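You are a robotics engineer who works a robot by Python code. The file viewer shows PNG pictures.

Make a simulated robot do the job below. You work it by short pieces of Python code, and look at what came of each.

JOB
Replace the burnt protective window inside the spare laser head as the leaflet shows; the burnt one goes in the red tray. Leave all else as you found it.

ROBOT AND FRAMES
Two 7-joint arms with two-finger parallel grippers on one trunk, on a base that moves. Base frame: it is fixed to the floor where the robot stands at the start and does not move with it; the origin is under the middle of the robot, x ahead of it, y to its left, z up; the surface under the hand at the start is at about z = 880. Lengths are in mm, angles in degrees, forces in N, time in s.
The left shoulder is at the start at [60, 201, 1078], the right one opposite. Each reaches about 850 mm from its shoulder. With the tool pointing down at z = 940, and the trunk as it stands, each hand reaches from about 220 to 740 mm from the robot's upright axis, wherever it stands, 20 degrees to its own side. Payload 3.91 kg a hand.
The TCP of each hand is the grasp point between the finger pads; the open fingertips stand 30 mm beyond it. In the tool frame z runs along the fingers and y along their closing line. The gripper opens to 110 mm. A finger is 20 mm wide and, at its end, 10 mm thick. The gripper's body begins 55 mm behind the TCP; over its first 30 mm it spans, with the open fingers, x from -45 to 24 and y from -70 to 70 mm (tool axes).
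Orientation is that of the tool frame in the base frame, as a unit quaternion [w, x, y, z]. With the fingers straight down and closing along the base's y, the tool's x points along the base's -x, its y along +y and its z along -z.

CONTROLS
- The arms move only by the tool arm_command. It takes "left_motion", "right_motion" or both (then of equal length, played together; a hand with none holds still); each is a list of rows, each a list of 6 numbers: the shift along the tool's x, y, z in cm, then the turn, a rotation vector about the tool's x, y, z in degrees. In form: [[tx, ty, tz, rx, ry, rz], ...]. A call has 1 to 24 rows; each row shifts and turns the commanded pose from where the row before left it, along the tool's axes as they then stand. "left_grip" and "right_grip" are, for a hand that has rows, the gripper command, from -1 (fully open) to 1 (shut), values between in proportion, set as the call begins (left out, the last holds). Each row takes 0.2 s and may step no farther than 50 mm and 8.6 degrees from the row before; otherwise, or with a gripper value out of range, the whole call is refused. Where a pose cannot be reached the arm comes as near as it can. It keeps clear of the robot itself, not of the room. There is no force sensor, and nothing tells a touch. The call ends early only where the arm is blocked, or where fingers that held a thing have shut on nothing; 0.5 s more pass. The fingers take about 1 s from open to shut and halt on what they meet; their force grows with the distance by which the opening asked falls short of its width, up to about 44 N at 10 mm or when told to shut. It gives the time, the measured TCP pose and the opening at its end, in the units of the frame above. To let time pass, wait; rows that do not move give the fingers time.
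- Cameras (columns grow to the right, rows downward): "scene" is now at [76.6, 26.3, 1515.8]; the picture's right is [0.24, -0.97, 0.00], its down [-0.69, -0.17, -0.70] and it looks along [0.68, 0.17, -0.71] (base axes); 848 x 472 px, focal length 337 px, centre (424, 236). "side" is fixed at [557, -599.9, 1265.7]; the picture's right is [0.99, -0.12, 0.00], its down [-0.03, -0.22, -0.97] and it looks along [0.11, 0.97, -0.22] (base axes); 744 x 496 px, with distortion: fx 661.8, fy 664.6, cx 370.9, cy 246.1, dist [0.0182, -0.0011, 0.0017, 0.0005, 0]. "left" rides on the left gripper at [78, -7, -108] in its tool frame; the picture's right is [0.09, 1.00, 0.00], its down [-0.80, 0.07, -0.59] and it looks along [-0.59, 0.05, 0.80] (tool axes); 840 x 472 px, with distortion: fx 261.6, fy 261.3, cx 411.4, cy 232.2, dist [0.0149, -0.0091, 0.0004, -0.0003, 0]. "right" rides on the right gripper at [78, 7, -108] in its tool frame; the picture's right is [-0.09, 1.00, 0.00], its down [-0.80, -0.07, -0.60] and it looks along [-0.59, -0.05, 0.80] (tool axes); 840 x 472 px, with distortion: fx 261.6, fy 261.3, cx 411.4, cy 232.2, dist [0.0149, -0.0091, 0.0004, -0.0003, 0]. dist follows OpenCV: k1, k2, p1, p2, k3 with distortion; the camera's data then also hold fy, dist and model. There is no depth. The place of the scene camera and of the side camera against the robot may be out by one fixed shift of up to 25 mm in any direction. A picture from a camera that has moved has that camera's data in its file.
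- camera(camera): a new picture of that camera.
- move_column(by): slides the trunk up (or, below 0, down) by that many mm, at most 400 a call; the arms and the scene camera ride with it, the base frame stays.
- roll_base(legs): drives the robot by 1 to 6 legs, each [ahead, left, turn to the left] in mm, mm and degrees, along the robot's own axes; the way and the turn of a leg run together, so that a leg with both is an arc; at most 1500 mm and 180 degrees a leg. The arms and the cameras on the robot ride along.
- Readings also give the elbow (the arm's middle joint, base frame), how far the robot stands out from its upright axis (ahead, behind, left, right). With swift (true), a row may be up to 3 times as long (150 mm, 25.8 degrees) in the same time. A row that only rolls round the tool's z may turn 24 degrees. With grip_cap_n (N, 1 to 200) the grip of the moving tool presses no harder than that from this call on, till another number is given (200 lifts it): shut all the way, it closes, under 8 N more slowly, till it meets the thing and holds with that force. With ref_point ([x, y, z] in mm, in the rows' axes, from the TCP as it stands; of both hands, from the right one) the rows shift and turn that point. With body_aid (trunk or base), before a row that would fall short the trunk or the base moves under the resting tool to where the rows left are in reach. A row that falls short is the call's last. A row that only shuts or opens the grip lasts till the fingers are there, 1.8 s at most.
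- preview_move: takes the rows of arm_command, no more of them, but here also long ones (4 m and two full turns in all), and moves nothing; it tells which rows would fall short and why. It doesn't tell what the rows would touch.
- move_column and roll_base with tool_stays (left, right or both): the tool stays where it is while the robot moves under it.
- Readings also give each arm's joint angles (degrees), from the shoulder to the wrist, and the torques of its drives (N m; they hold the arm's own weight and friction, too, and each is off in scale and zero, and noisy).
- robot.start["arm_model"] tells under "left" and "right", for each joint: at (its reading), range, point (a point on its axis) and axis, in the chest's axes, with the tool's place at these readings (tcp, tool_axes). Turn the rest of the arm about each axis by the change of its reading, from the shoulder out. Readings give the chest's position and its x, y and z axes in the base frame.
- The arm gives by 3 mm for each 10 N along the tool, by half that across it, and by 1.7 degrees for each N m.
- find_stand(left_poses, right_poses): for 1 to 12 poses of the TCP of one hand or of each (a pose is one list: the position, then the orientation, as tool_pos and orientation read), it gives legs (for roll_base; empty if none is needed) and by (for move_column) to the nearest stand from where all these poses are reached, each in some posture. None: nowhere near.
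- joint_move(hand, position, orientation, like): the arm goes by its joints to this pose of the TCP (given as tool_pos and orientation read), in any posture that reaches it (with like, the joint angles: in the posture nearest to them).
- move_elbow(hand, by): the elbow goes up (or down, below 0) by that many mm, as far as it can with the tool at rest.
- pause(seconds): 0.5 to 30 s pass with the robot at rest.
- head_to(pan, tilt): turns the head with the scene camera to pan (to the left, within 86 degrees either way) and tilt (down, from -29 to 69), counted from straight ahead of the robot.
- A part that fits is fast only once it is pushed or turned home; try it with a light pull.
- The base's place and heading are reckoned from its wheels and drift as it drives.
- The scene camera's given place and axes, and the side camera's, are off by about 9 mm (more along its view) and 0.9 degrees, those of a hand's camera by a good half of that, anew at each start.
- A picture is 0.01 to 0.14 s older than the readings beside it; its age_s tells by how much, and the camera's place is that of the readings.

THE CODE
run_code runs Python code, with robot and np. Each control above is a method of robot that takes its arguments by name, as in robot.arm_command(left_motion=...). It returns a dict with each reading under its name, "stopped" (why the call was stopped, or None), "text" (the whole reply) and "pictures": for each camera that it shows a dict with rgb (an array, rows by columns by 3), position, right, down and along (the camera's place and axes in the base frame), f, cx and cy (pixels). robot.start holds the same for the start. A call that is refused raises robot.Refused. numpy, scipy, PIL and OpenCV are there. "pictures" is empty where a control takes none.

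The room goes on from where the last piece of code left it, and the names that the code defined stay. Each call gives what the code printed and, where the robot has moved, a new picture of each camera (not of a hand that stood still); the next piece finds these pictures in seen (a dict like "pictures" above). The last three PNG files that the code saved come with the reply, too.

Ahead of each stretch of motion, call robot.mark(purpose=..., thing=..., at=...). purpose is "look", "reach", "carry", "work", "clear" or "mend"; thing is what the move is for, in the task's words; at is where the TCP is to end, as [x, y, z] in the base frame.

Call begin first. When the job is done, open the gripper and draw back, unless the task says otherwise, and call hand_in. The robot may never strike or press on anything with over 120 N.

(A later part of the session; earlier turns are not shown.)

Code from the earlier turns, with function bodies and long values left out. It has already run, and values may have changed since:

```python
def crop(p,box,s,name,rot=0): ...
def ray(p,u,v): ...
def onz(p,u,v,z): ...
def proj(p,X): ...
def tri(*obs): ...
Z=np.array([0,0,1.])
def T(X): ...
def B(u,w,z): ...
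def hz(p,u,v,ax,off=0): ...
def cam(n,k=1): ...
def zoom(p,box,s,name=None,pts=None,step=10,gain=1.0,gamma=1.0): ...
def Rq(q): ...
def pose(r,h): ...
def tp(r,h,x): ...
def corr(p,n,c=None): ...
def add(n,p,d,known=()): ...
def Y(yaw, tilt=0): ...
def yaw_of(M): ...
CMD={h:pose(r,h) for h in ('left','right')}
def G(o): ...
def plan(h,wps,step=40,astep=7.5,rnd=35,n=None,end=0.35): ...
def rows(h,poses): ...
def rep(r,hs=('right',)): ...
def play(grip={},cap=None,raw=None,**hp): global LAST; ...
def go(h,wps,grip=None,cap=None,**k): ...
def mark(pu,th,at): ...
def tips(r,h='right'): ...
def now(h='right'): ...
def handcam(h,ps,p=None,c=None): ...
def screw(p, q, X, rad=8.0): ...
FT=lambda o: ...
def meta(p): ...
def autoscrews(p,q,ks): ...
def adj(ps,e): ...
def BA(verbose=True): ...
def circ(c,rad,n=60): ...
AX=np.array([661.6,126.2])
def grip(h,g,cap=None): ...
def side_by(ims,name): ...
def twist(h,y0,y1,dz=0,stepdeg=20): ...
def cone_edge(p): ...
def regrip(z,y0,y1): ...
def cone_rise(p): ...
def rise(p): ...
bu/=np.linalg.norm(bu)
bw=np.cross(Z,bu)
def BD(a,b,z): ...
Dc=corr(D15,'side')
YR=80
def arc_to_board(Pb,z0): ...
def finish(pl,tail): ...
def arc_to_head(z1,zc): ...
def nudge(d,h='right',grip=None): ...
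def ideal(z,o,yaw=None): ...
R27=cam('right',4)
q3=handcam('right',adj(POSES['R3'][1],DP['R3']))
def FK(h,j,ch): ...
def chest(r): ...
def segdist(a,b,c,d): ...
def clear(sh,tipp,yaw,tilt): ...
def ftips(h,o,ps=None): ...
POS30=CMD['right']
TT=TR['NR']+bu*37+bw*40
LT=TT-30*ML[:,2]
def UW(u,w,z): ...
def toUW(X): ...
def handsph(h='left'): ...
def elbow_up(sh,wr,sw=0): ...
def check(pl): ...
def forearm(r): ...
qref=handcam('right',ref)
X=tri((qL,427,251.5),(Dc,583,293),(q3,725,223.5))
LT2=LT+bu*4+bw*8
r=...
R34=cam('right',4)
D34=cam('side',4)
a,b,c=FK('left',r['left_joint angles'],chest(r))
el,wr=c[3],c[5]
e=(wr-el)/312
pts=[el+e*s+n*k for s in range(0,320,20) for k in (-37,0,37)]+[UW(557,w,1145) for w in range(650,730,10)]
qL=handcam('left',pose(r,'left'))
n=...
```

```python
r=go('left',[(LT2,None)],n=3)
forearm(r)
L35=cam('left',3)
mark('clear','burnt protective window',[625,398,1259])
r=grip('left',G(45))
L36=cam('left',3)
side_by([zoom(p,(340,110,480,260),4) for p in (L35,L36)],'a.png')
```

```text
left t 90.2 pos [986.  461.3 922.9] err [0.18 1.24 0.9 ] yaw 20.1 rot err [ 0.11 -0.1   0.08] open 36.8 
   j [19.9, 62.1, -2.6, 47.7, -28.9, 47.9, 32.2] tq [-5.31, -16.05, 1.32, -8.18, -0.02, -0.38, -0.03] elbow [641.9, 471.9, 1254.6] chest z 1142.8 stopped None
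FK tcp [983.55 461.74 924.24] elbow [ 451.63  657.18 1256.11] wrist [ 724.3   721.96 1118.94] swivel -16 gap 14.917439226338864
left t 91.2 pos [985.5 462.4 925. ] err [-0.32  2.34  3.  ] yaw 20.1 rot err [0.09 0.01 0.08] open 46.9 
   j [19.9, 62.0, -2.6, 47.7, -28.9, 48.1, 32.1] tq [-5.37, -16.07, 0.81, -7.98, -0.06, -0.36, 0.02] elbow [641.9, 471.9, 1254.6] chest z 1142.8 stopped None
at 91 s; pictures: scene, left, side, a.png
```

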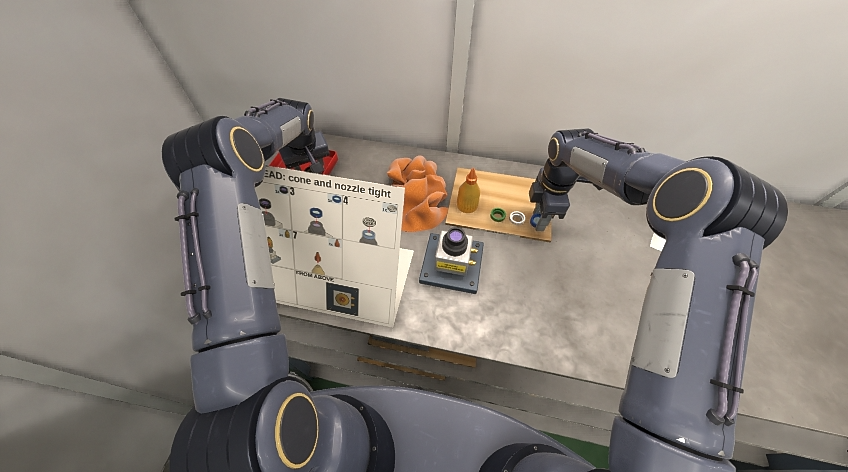

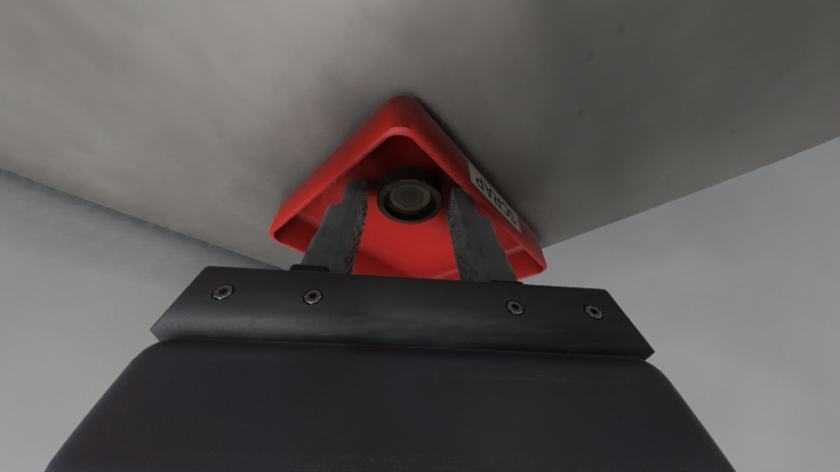

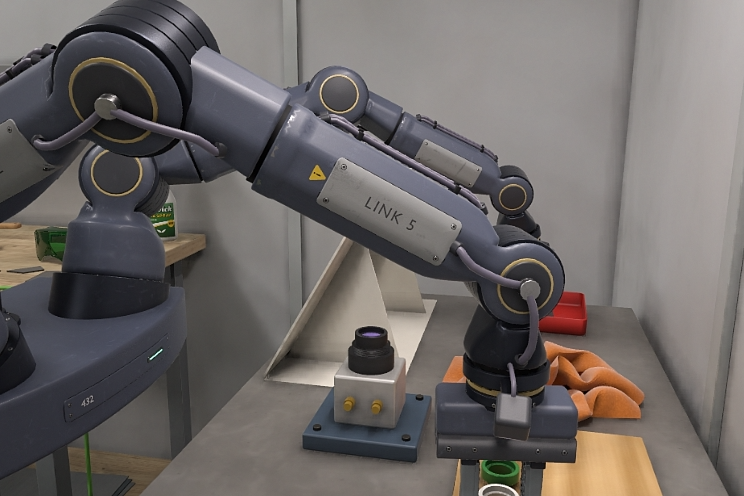

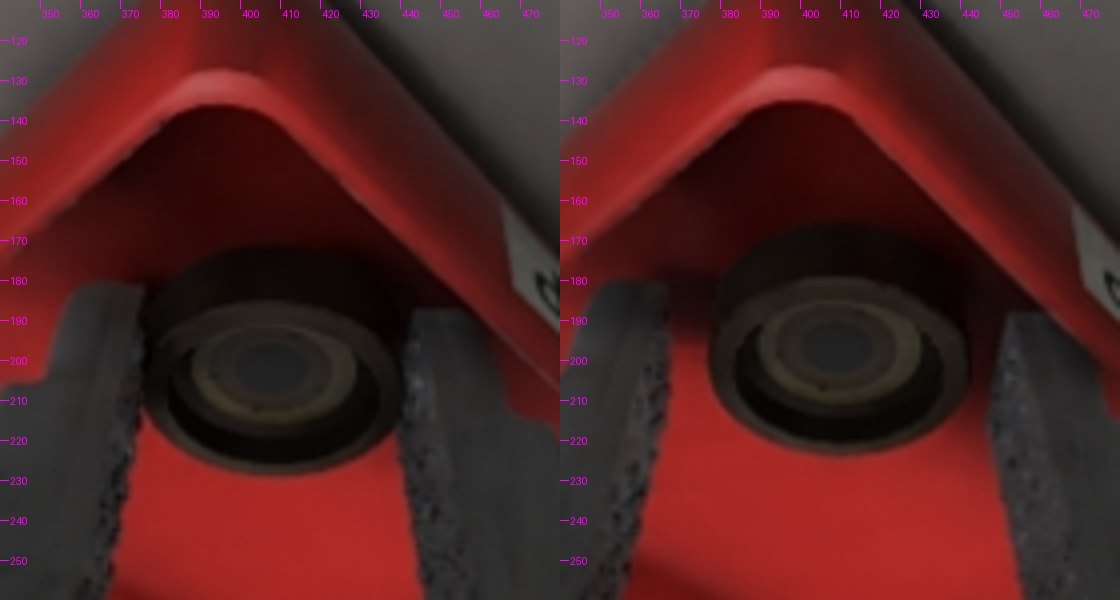

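```python
LH=UW(470,620,1262)
plL=plan('left',[(LT2+Z*90,None),(UW(715,720,1215),Y(12,14)),(UW(600,670,1262),Y(0,6)),(LH,Y(-15,0))],step=42,rnd=60)
check(plL)
s=CMD['right'][0]; e=np.array([*AX,1066])+[0.7,0,0]; m=s+(e-s)*0.4; m[2]=1062
H1=np.array([AX[0]+0.7,AX[1],1042.5])
plR=finish(plan('right',[(s+Z*50,None),(m,None),(e,None),(H1+Z*3,None)],step=32,rnd=35),[H1])
print(np.array([p for p,_ in plR]))
print(robot.preview_move(left_motion=rows('left',plL))['text'])
mark('carry','new protective window',[*AX,1034])
r=play(left=plL,right=plR)
D37=cam('side',4);R37=cam('right',4)
side_by([zoom(D37,(335,290,410,365),9,None,proj(Dc,ideal(1043,37))),zoom(R37,(350,130,490,265),5,None,proj(handcam('right',(np.array([*AX,1043]),Y(YR))),np.vstack([circ([*AX,1001.6],18.5),circ([*AX,979.7],26.3)])))],'c.png')
```

```text
[777. 762. 942.] hand-leaf 123 forearm [21, 31, 30] reach 598 right arm 412
[776. 762. 982.] hand-leaf 125 forearm [48, 57, 55] reach 598 right arm 411
[ 772.  759. 1021.] hand-leaf 105 forearm [75, 83, 80] reach 597 right arm 409
[ 763.  752. 1058.] hand-leaf 88 forearm [103, 110, 107] reach 594 right arm 407
[ 751.  745. 1096.] hand-leaf 83 forearm [131, 137, 134] reach 591 right arm 407
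[ 740.  737. 1133.] hand-leaf 92 forearm [160, 165, 161] reach 591 right arm 410
[ 728.  729. 1170.] hand-leaf 112 forearm [188, 193, 188] reach 594 right arm 417
[ 711.  719. 1201.] hand-leaf 132 forearm [214, 218, 213] reach 590 right arm 422
[ 685.  707. 1224.] hand-leaf 121 forearm [236, 240, 235] reach 583 right arm 421
[ 653.  693. 1240.] hand-leaf 100 forearm [255, 258, 254] reach 568 right arm 419
[ 618.  678. 1252.] hand-leaf 81 forearm [271, 273, 270] reach 551 right arm 418
[ 583.  664. 1259.] hand-leaf 70 forearm [281, 282, 280] reach 531 right arm 415
[ 546.  649. 1262.] hand-leaf 69 forearm [285, 285, 285] reach 506 right arm 412
[ 509.  635. 1262.] hand-leaf 80 forearm [289, 289, 289] reach 481 right arm 406
[ 483.  625. 1262.] hand-leaf 95 forearm [294, 294, 294] reach 464 right arm 402
[ 470.  620. 1262.] hand-leaf 104 forearm [297, 297, 297] reach 456 right arm 400
[[ 745.5  -104.69  939.62]
 [ 744.45 -101.77  968.48]
 [ 739.02  -86.7   991.54]
 [ 731.37  -65.46 1011.66]
 [ 723.71  -44.22 1031.79]
 [ 715.82  -22.31 1050.12]
 [ 706.87    2.52 1060.6 ]
 [ 696.86   30.29 1063.23]
 [ 686.61   58.73 1064.05]
 [ 676.36   87.17 1064.87]
 [ 666.11  115.62 1065.69]
 [ 662.3   126.2  1056.08]
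 [ 662.3   126.2  1045.5 ]
 [ 662.3   126.2  1042.5 ]]
every row is in reach
left t 95.2 pos [ 649.7  430.2 1264.1] err [0.23 1.84 2.1 ] yaw -14.9 rot err [ 0.11 -0.01  0.07] open 43.9 
   j [5.1, -2.4, 5.8, 90.8, -20.0, 91.6, 5.1] tq [-1.46, -4.48, 1.76, -8.64, 0.04, 0.07, -0.01] elbow [354.5, 537.7, 1461.4] chest z 1142.5 stopped None
right t 95.2 pos [ 664.3  127.3 1042. ] err [ 2.   1.1 -0.5] yaw 79.9 rot err [ 0.07 -0.09 -0.14] open 36.9 
   j [-27.6, 48.8, 6.9, 82.8, -25.0, 62.0, -52.7] tq [-4.27, -17.09, 2.95, -5.37, 0.08, 0.12, -0.06] elbow [417.1, 2.2, 1393.3] chest z 1142.5 stopped None
at 95 s; pictures: scene, right, left, side, c.png
```

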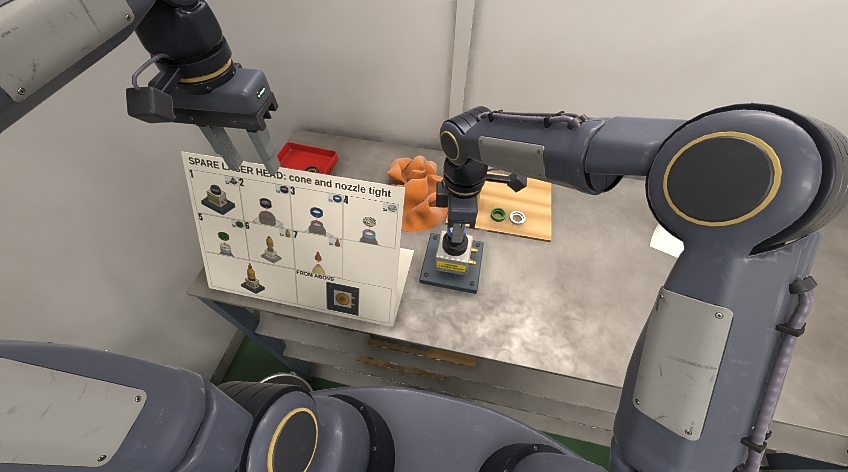

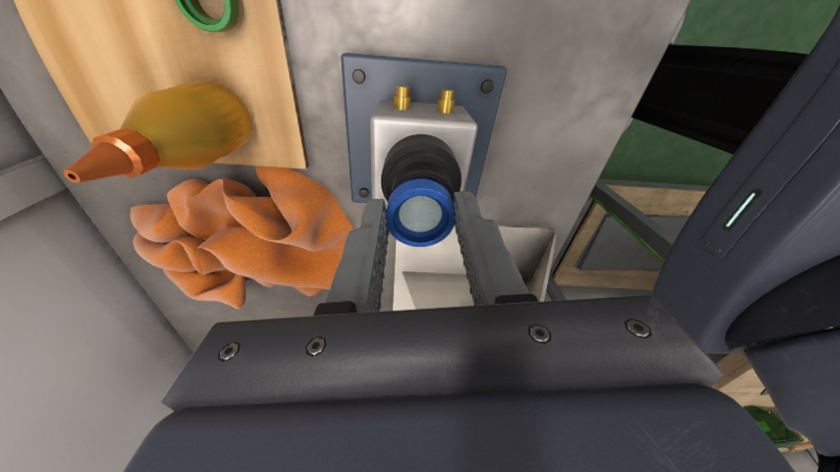

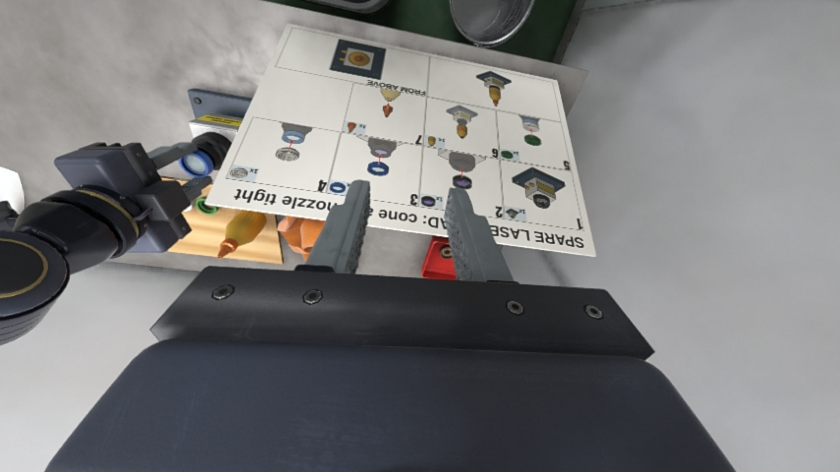

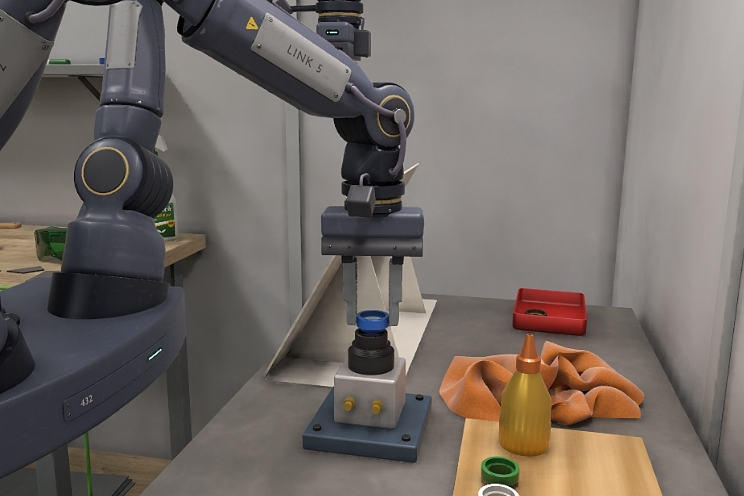

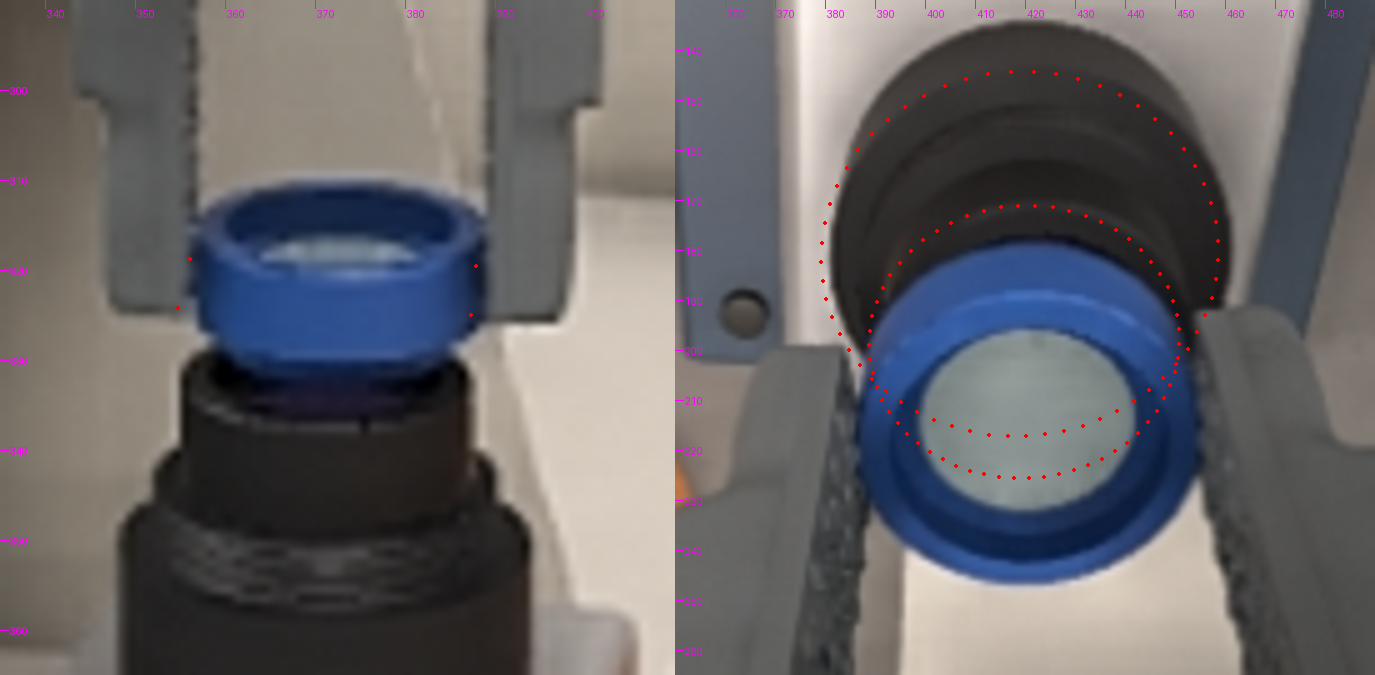

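```python
def seat(d,dzs):
    p=CMD['right'][0]+np.array([*d,0]); return play(right=[(p+Z*z,CMD['right'][1]) for z in dzs])
r=seat([-1.3,0.1],[-1.0,-4.5,-8,-10])
D38=cam('side',4);R38=cam('right',4)
side_by([zoom(D38,(335,290,410,365),9,None,proj(Dc,np.vstack([ideal(1034.1,37),circ([*AX,1013.9],18.5,24)]))),zoom(R38,(350,130,490,265),5,None,proj(handcam('right',(np.array([*AX,1034.1]),Y(YR))),np.vstack([circ([*AX,1013.9],18.5),circ([*AX,979.7],26.3)])))],'c.png')
```

```text
right t 96.2 pos [ 660.3  127.  1033.1] err [-0.7  0.7  0.6] yaw 79.9 rot err [ 0.15 -0.18 -0.14] open 36.9 
   j [-27.4, 49.0, 6.7, 84.1, -25.3, 60.6, -52.3] tq [-3.49, -14.29, 2.21, -4.93, -0.03, 0.05, -0.05] elbow [415.4, -0.9, 1393.2] chest z 1142.6 stopped None
at 96 s; pictures: scene, right, side, c.png
```

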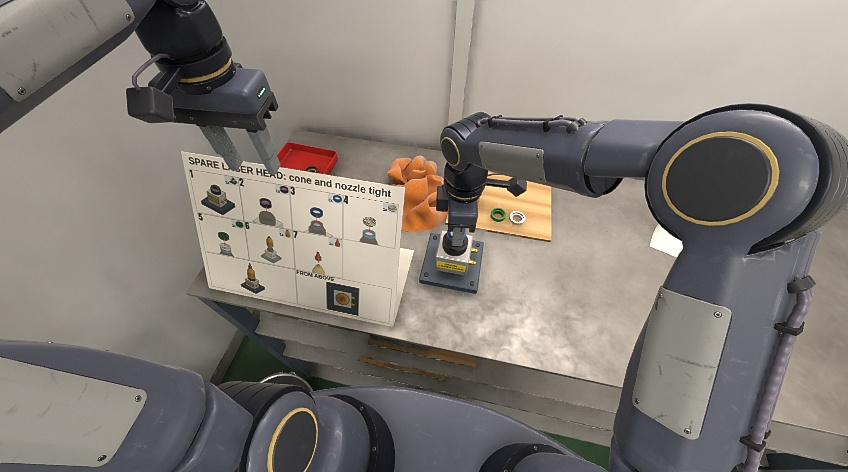

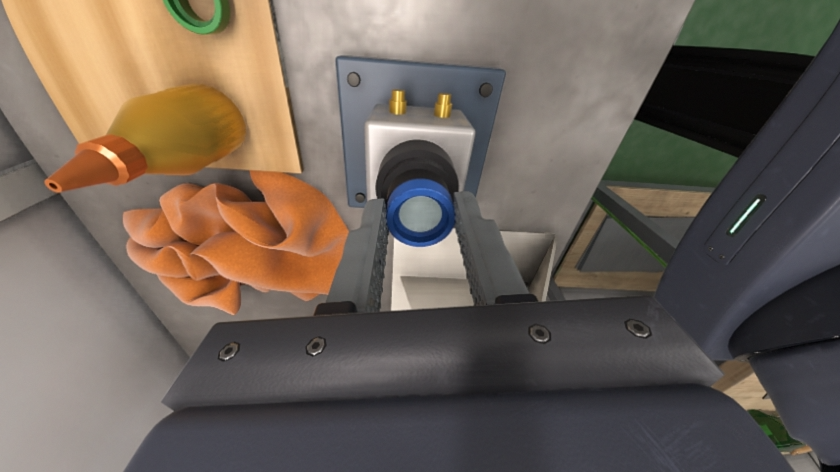

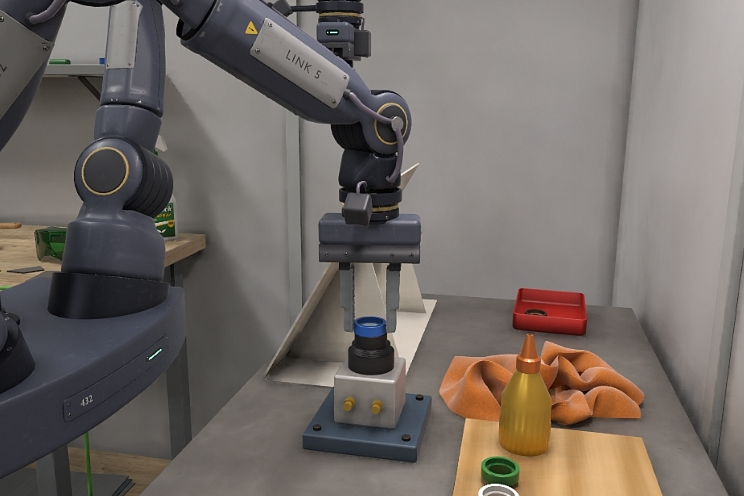

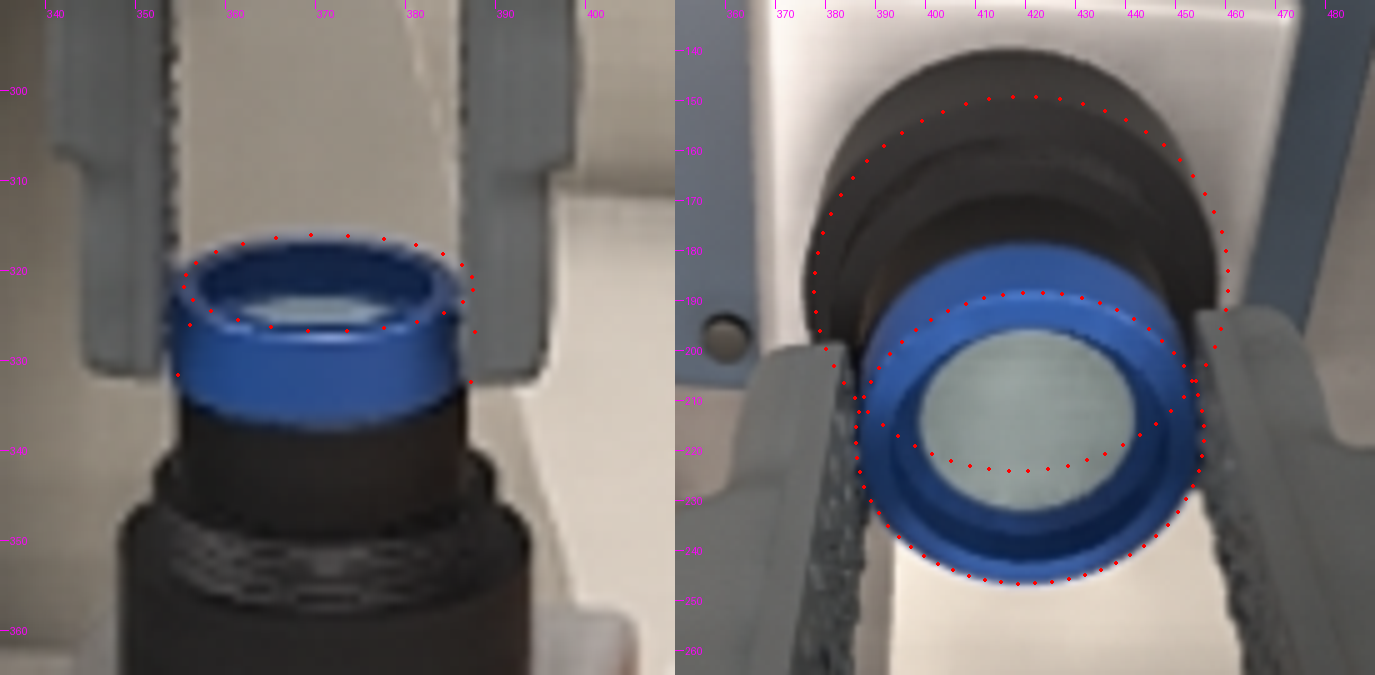

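```python
mark('work','new protective window',[*AX,1034])
r=nudge([1.2,-0.1,0.3])
def view(zt,ztop,o=37,name='c.png'):
    Dn=cam('side',4);Rn=cam('right',4)
    side_by([zoom(Dn,(335,280,410,360),9,None,proj(Dc,np.vstack([ideal(zt,o),circ([*AX,ztop],18.6,24)]))),zoom(Rn,(350,125,490,265),5,None,proj(handcam('right',(np.array([*AX,zt]),Y(YR))),np.vstack([circ([*AX,ztop],18.6),circ([*AX,979.7],26.3)])))],name)
    return Dn,Rn
D39,R39=view(1034.1,1013.9)
```

```text
right t 96.5 pos [ 660.3  127.  1033.1] err [-1.9  0.8  0.3] yaw 79.9 rot err [ 0.07 -0.09 -0.14] open 36.9 
   j [-27.4, 49.0, 6.7, 84.0, -25.3, 60.7, -52.4] tq [-3.58, -14.85, 2.36, -5.14, 0.03, 0.15, -0.1] elbow [412.7, 0.6, 1392.2] chest z 1142.6 stopped None
at 97 s; pictures: scene, side, c.png
```

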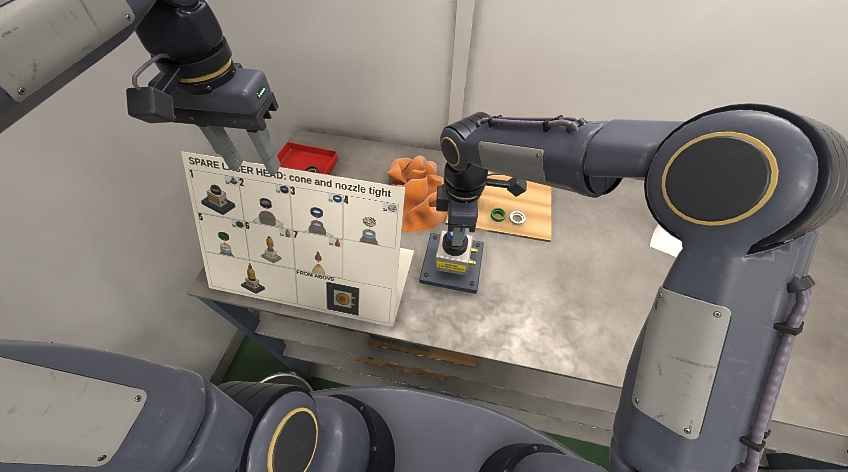

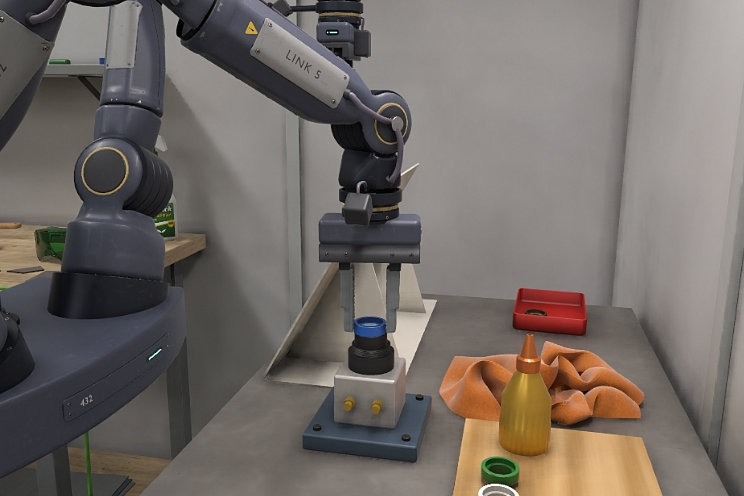

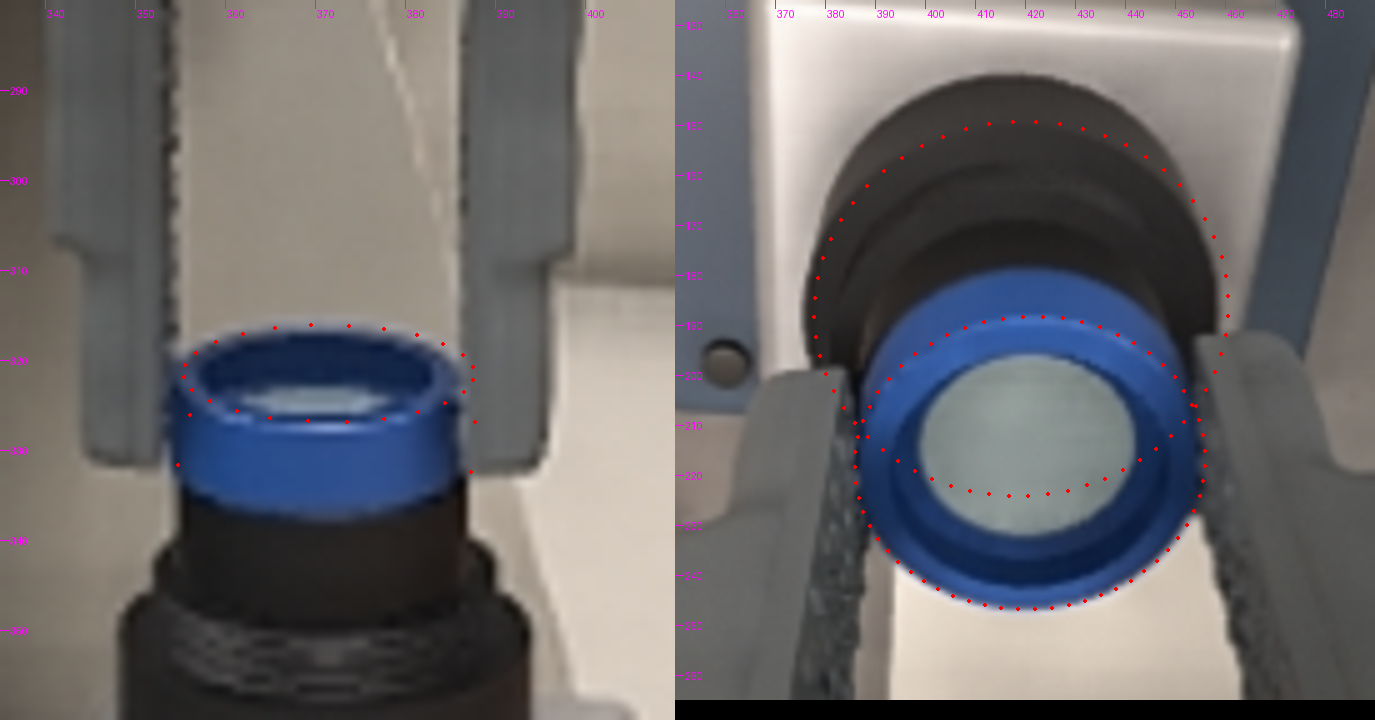

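```python
r=nudge([0.5,0,1.0])
D40,R40=view(1034.1,1013.9)
```

```text
right t 96.9 pos [ 661.2  127.4 1033.5] err [-1.5  1.2 -0.3] yaw 79.9 rot err [ 0.07 -0.09 -0.14] open 36.9 
   j [-27.4, 49.2, 6.7, 83.6, -25.2, 60.9, -52.4] tq [-4.25, -15.08, 2.63, -5.55, 0.09, 0.02, -0.1] elbow [419.4, 1.2, 1389.8] chest z 1142.5 stopped None
at 97 s; pictures: scene, side, c.png
```

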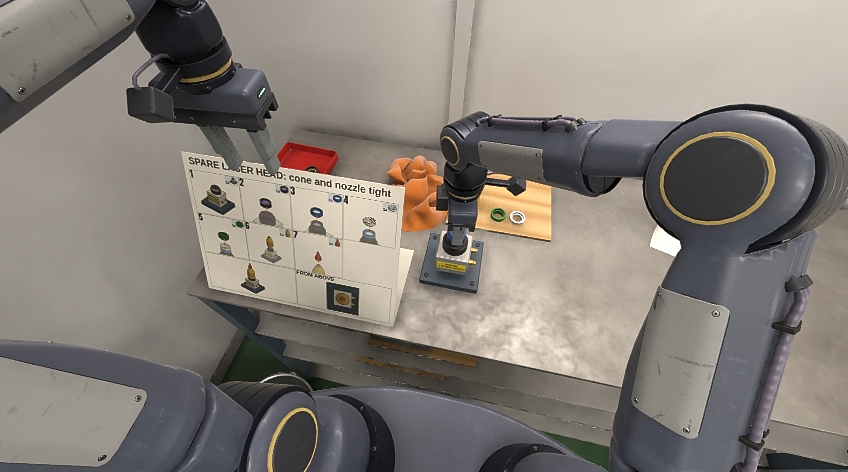

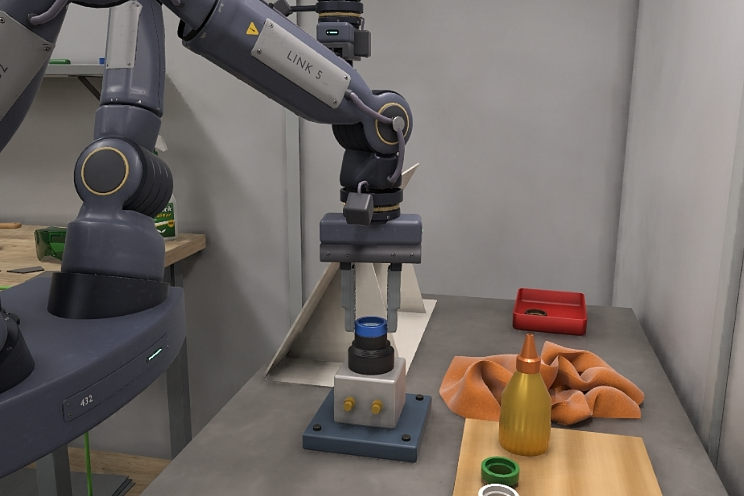

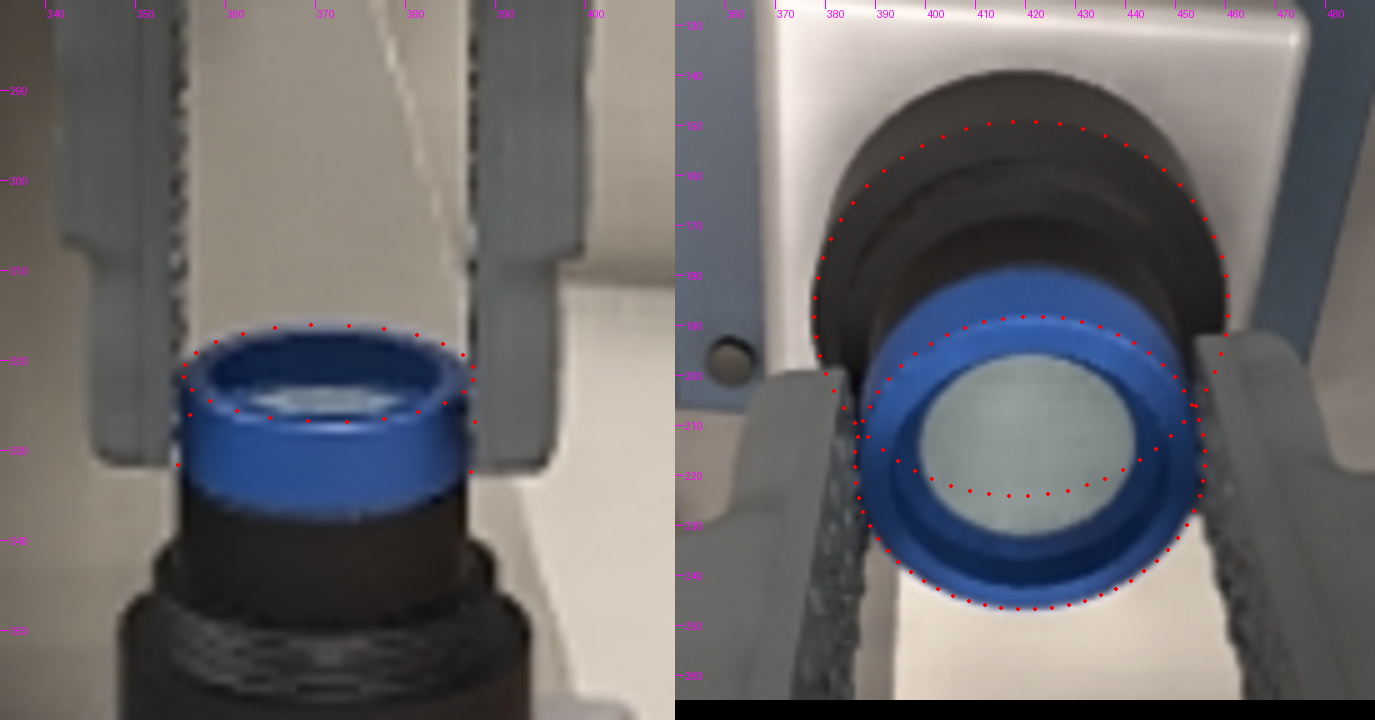

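```python
mark('clear','new protective window',[*AX,1065])
r=grip('right',G(50))
D41,R41=view(1034.1,1013.9,50,'a.png')
def head_to_board(Pb,zc):
    s=CMD['right'][0]; u=np.array([s[0],s[1],zc]); m=u+(Pb-u)*0.45; m[2]=zc-4
    return finish(plan('right',[(u,None),(m,None),(Pb+Z*55,None),(Pb+Z*3,None)],step=36,rnd=30),[Pb])
WP=POS30[0]+[-0.2,0,0.2]
mark('reach','white ring',WP)
pl=head_to_board(WP,1072); print(np.array([p for p,_ in pl]))
r=play(right=pl)
R42=cam('right',4);D42=cam('side',4)
side_by([zoom(p,(360,150,480,270),5,None,proj(qref,circ([0,0,-32.3+9.1],18.6))) for p in (R27,R42)],'b.png')
```

```text
right t 97.7 pos [ 661.4  127.  1033.7] err [-1.3  0.8 -0.1] yaw 79.9 rot err [ 0.    0.   -0.14] open 49.9 
   j [-27.4, 49.2, 6.7, 83.6, -25.2, 61.0, -52.5] tq [-4.16, -16.87, 2.92, -5.27, 0.11, 0.11, -0.07] elbow [419.4, 1.2, 1389.8] chest z 1142.5 stopped None
[[ 662.7   126.2  1050.98]
 [ 669.2   114.08 1070.97]
 [ 685.22   84.21 1069.96]
 [ 701.16   54.51 1066.83]
 [ 715.35   28.06 1053.62]
 [ 728.2     4.1  1032.74]
 [ 741.02  -19.79 1011.63]
 [ 753.62  -43.29  990.31]
 [ 760.34  -55.81  962.9 ]
 [ 760.7   -56.49  939.22]
 [ 760.7   -56.49  927.2 ]
 [ 760.7   -56.49  924.2 ]]
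right t 100.5 pos [762.6 -56.1 925.8] err [1.9  0.39 1.6 ] yaw 79.9 rot err [ 0.    0.   -0.14] open 49.9 
   j [-6.9, 68.1, 4.5, 54.9, -27.1, 62.9, -77.4] tq [-5.91, -20.79, 2.71, -5.73, 0.09, 0.22, -0.11] elbow [481.9, -66.8, 1277.6] chest z 1142.5 stopped None
at 101 s; pictures: scene, right, side, a.png, b.png
```

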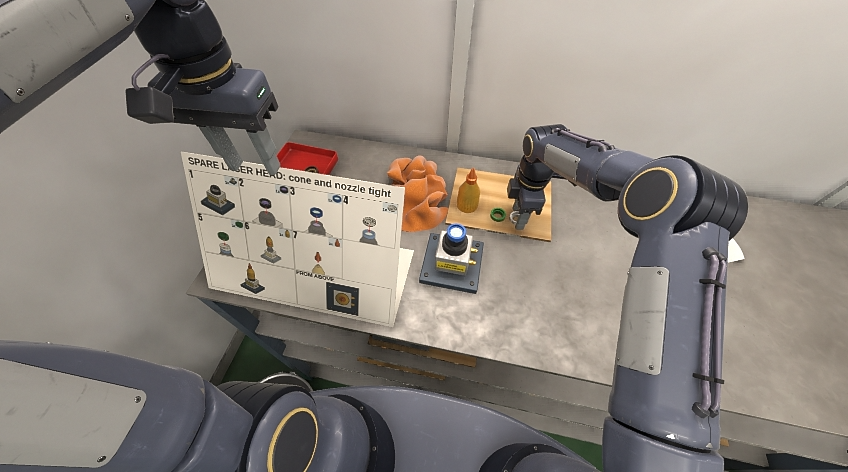

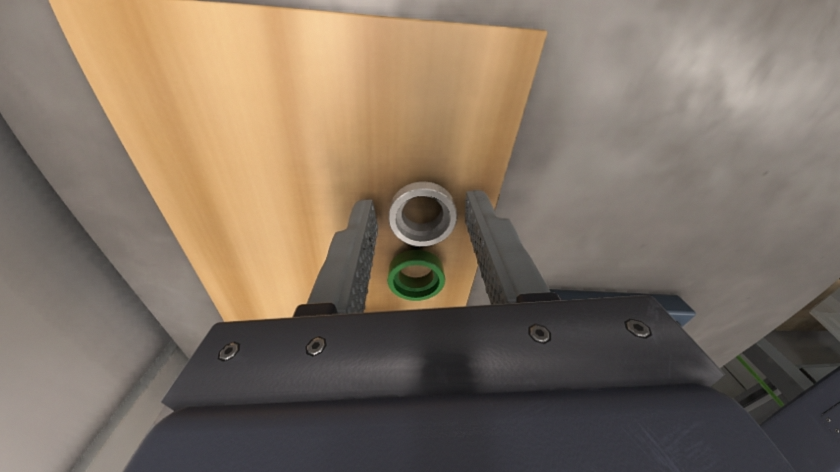

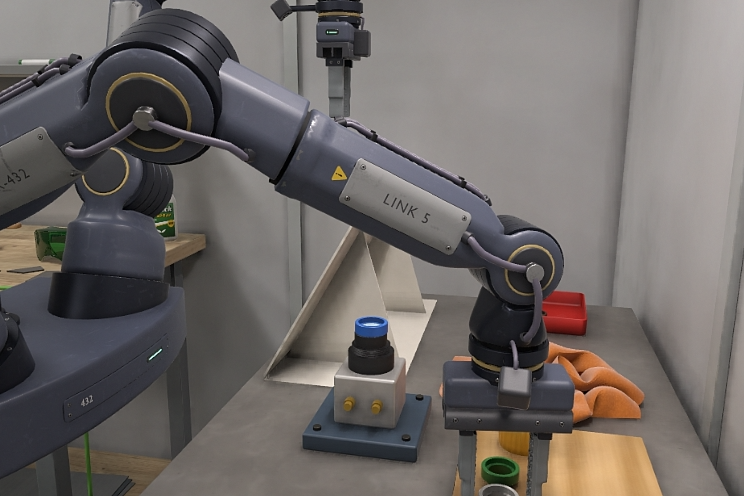

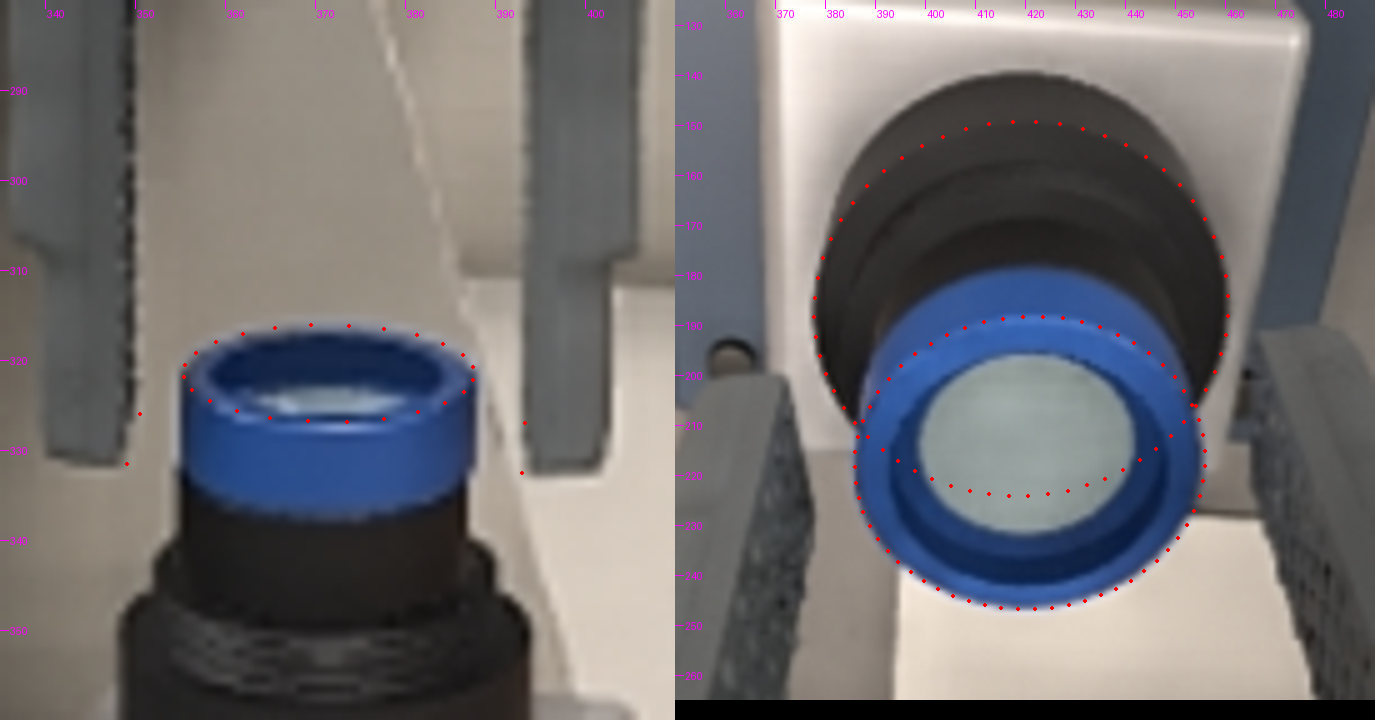

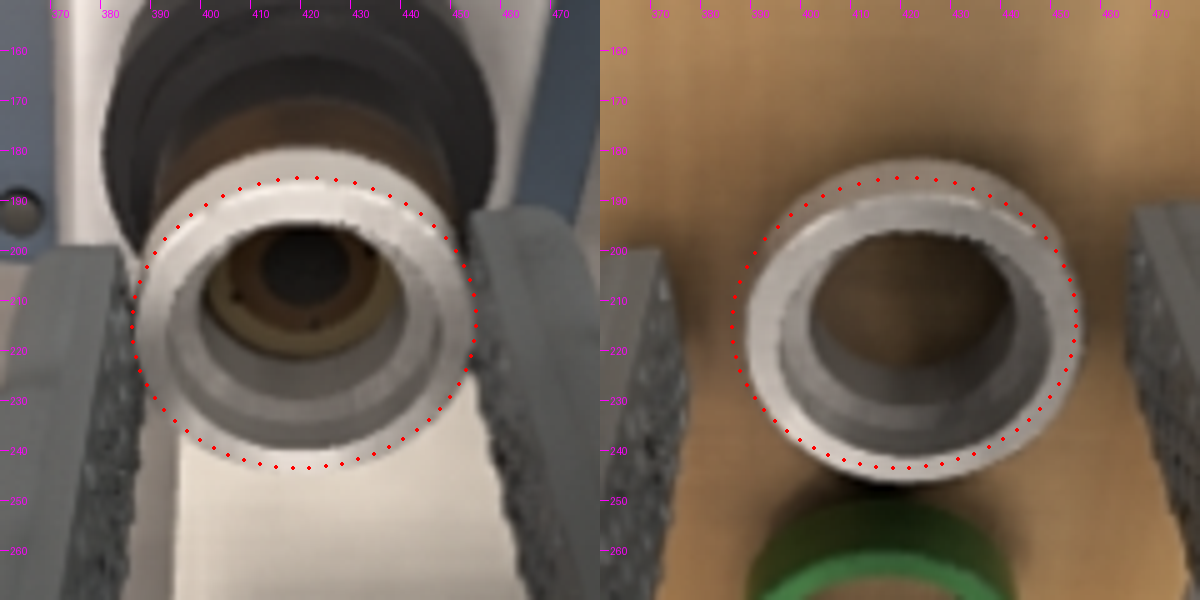

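```python
r=play(grip={'right':1.0},cap=18,right=[(CMD['right'][0]+[-0.5,1.2,0],Y(YR))])
if r['right_opening']>38.5: r=grip('right',1.0,cap=18)
R43=cam('right',4)
def board_to_head(zh):
    s=CMD['right'][0]; H=np.array([AX[0]+0.3,AX[1],zh]); e=H+Z*24; m=s+(e-s)*0.4; m[2]=e[2]-4
    return finish(plan('right',[(s+Z*50,None),(m,None),(e,None),(H+Z*3,None)],step=32,rnd=35),[H])
mark('carry','white ring',[*AX,1046])
r=play(right=board_to_head(1054.5))
D44,R44=view(1055,1013.9)
zoom(R43,(360,150,480,270),5,'b.png',proj(qref,circ([0,0,-32.3+9.1],18.6)))
```

```text
right t 101.7 pos [760.9 -55.3 926.4] err [ 0.7  -0.01  2.2 ] yaw 79.9 rot err [-0.01 -0.16 -0.14] open 37.2 
   j [-7.0, 68.0, 4.4, 55.3, -27.2, 62.5, -77.1] tq [-5.78, -20.56, 2.97, -5.62, 0.18, 0.18, -0.12] elbow [478.8, -68.2, 1273.7] chest z 1142.5 stopped None
right t 104.8 pos [ 661.7  126.4 1057. ] err [-0.2  0.2  2.5] yaw 79.9 rot err [-0.18 -0.15 -0.07] open 36.9 
   j [-27.8, 47.4, 7.4, 82.4, -24.9, 64.0, -52.7] tq [-3.8, -15.98, 2.79, -5.92, 0.07, 0.16, -0.12] elbow [407.0, -0.5, 1395.5] chest z 1142.5 stopped None
at 105 s; pictures: scene, right, side, c.png, b.png
```

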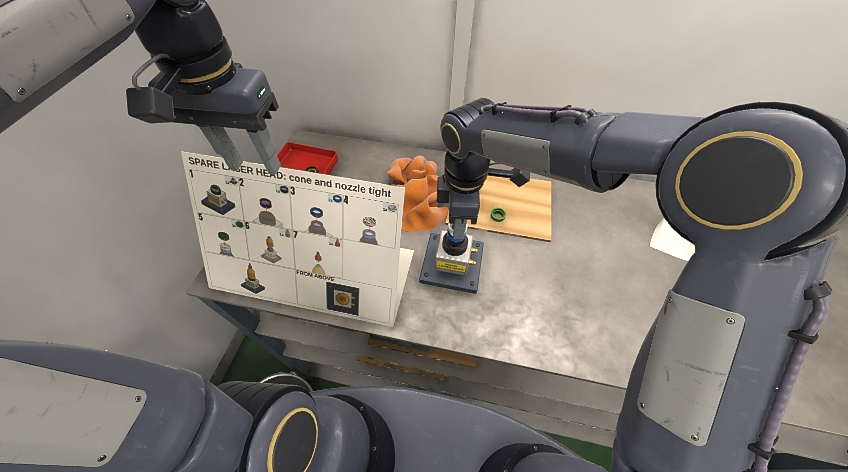

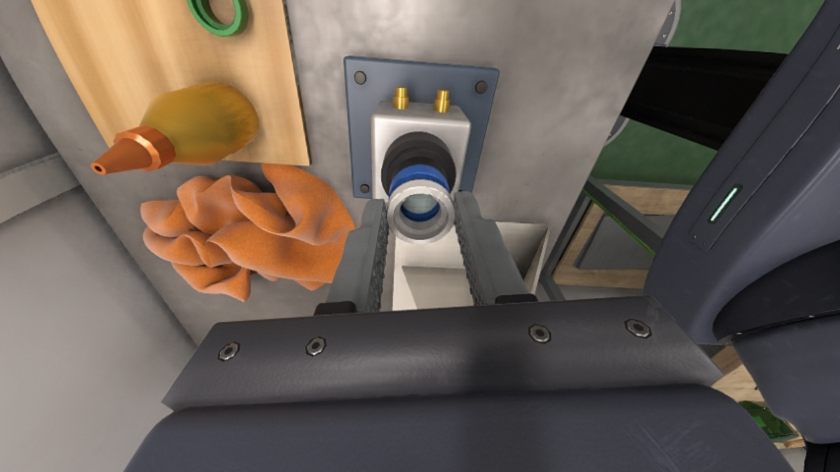

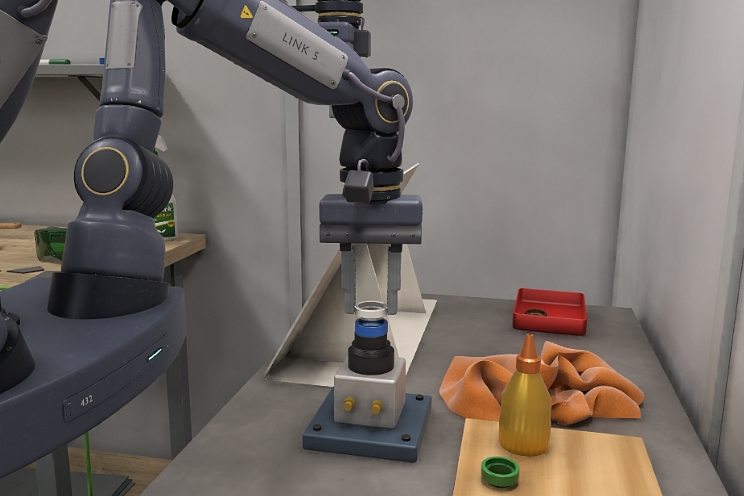

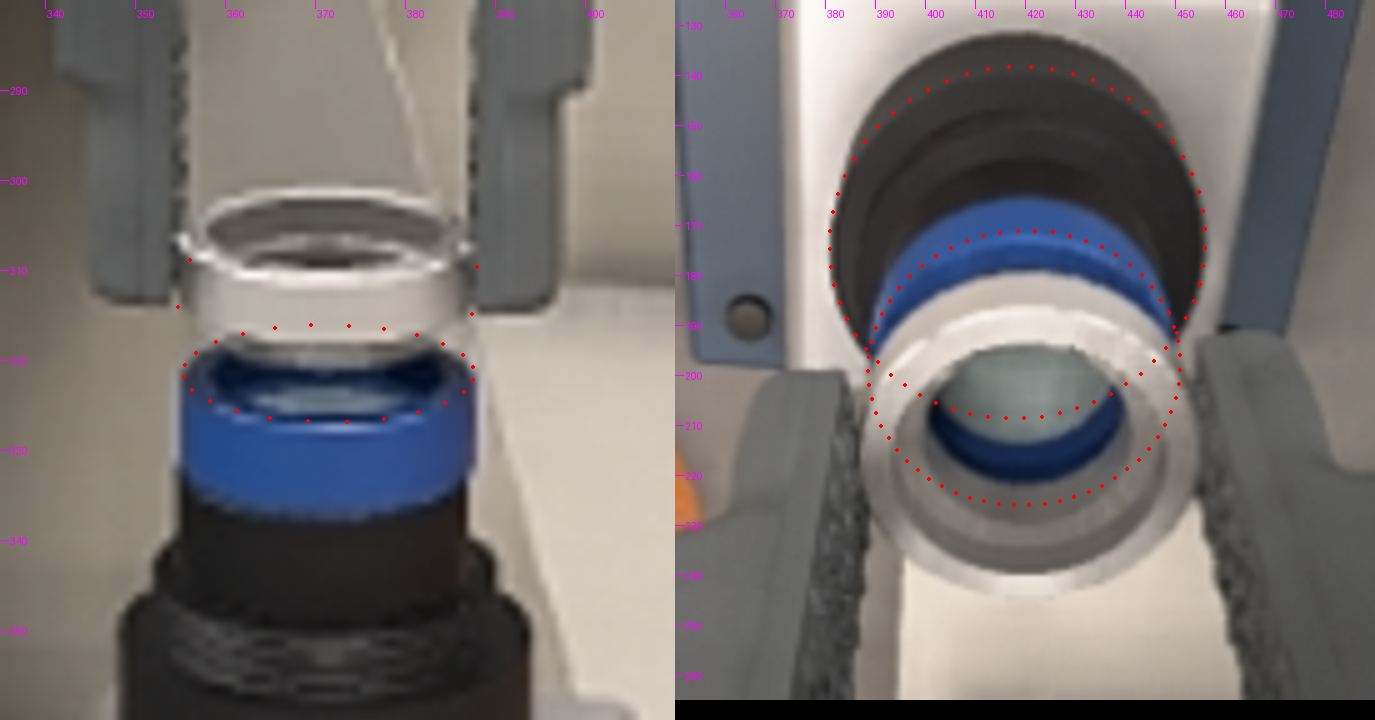

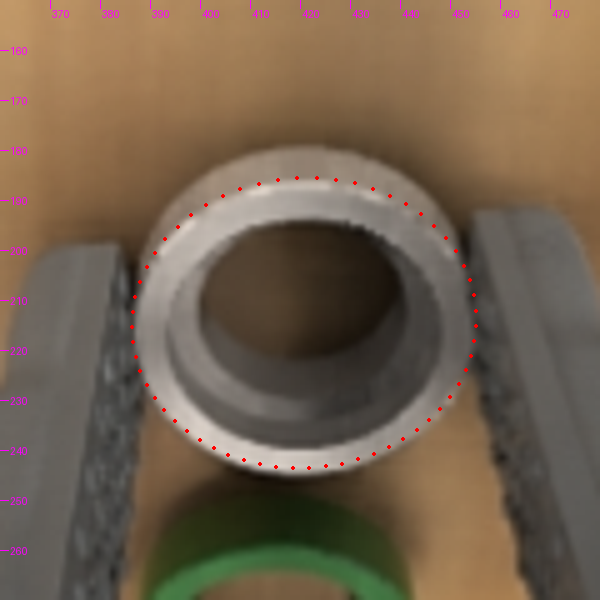

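```python
r=seat([0.2,0.1],[-4,-7.5,-9.8])
D45,R45=view(1046.2,1023)
```

```text
right t 105.8 pos [ 661.5  127.5 1045.7] err [-0.6  1.2  1. ] yaw 79.9 rot err [-0.16  0.01 -0.07] open 36.9 
   j [-27.7, 48.3, 7.2, 82.9, -25.2, 62.7, -52.4] tq [-4.59, -16.18, 2.81, -5.91, 0.09, 0.22, -0.03] elbow [413.8, 1.9, 1391.8] chest z 1142.5 stopped None
at 106 s; pictures: scene, right, side, c.png
```

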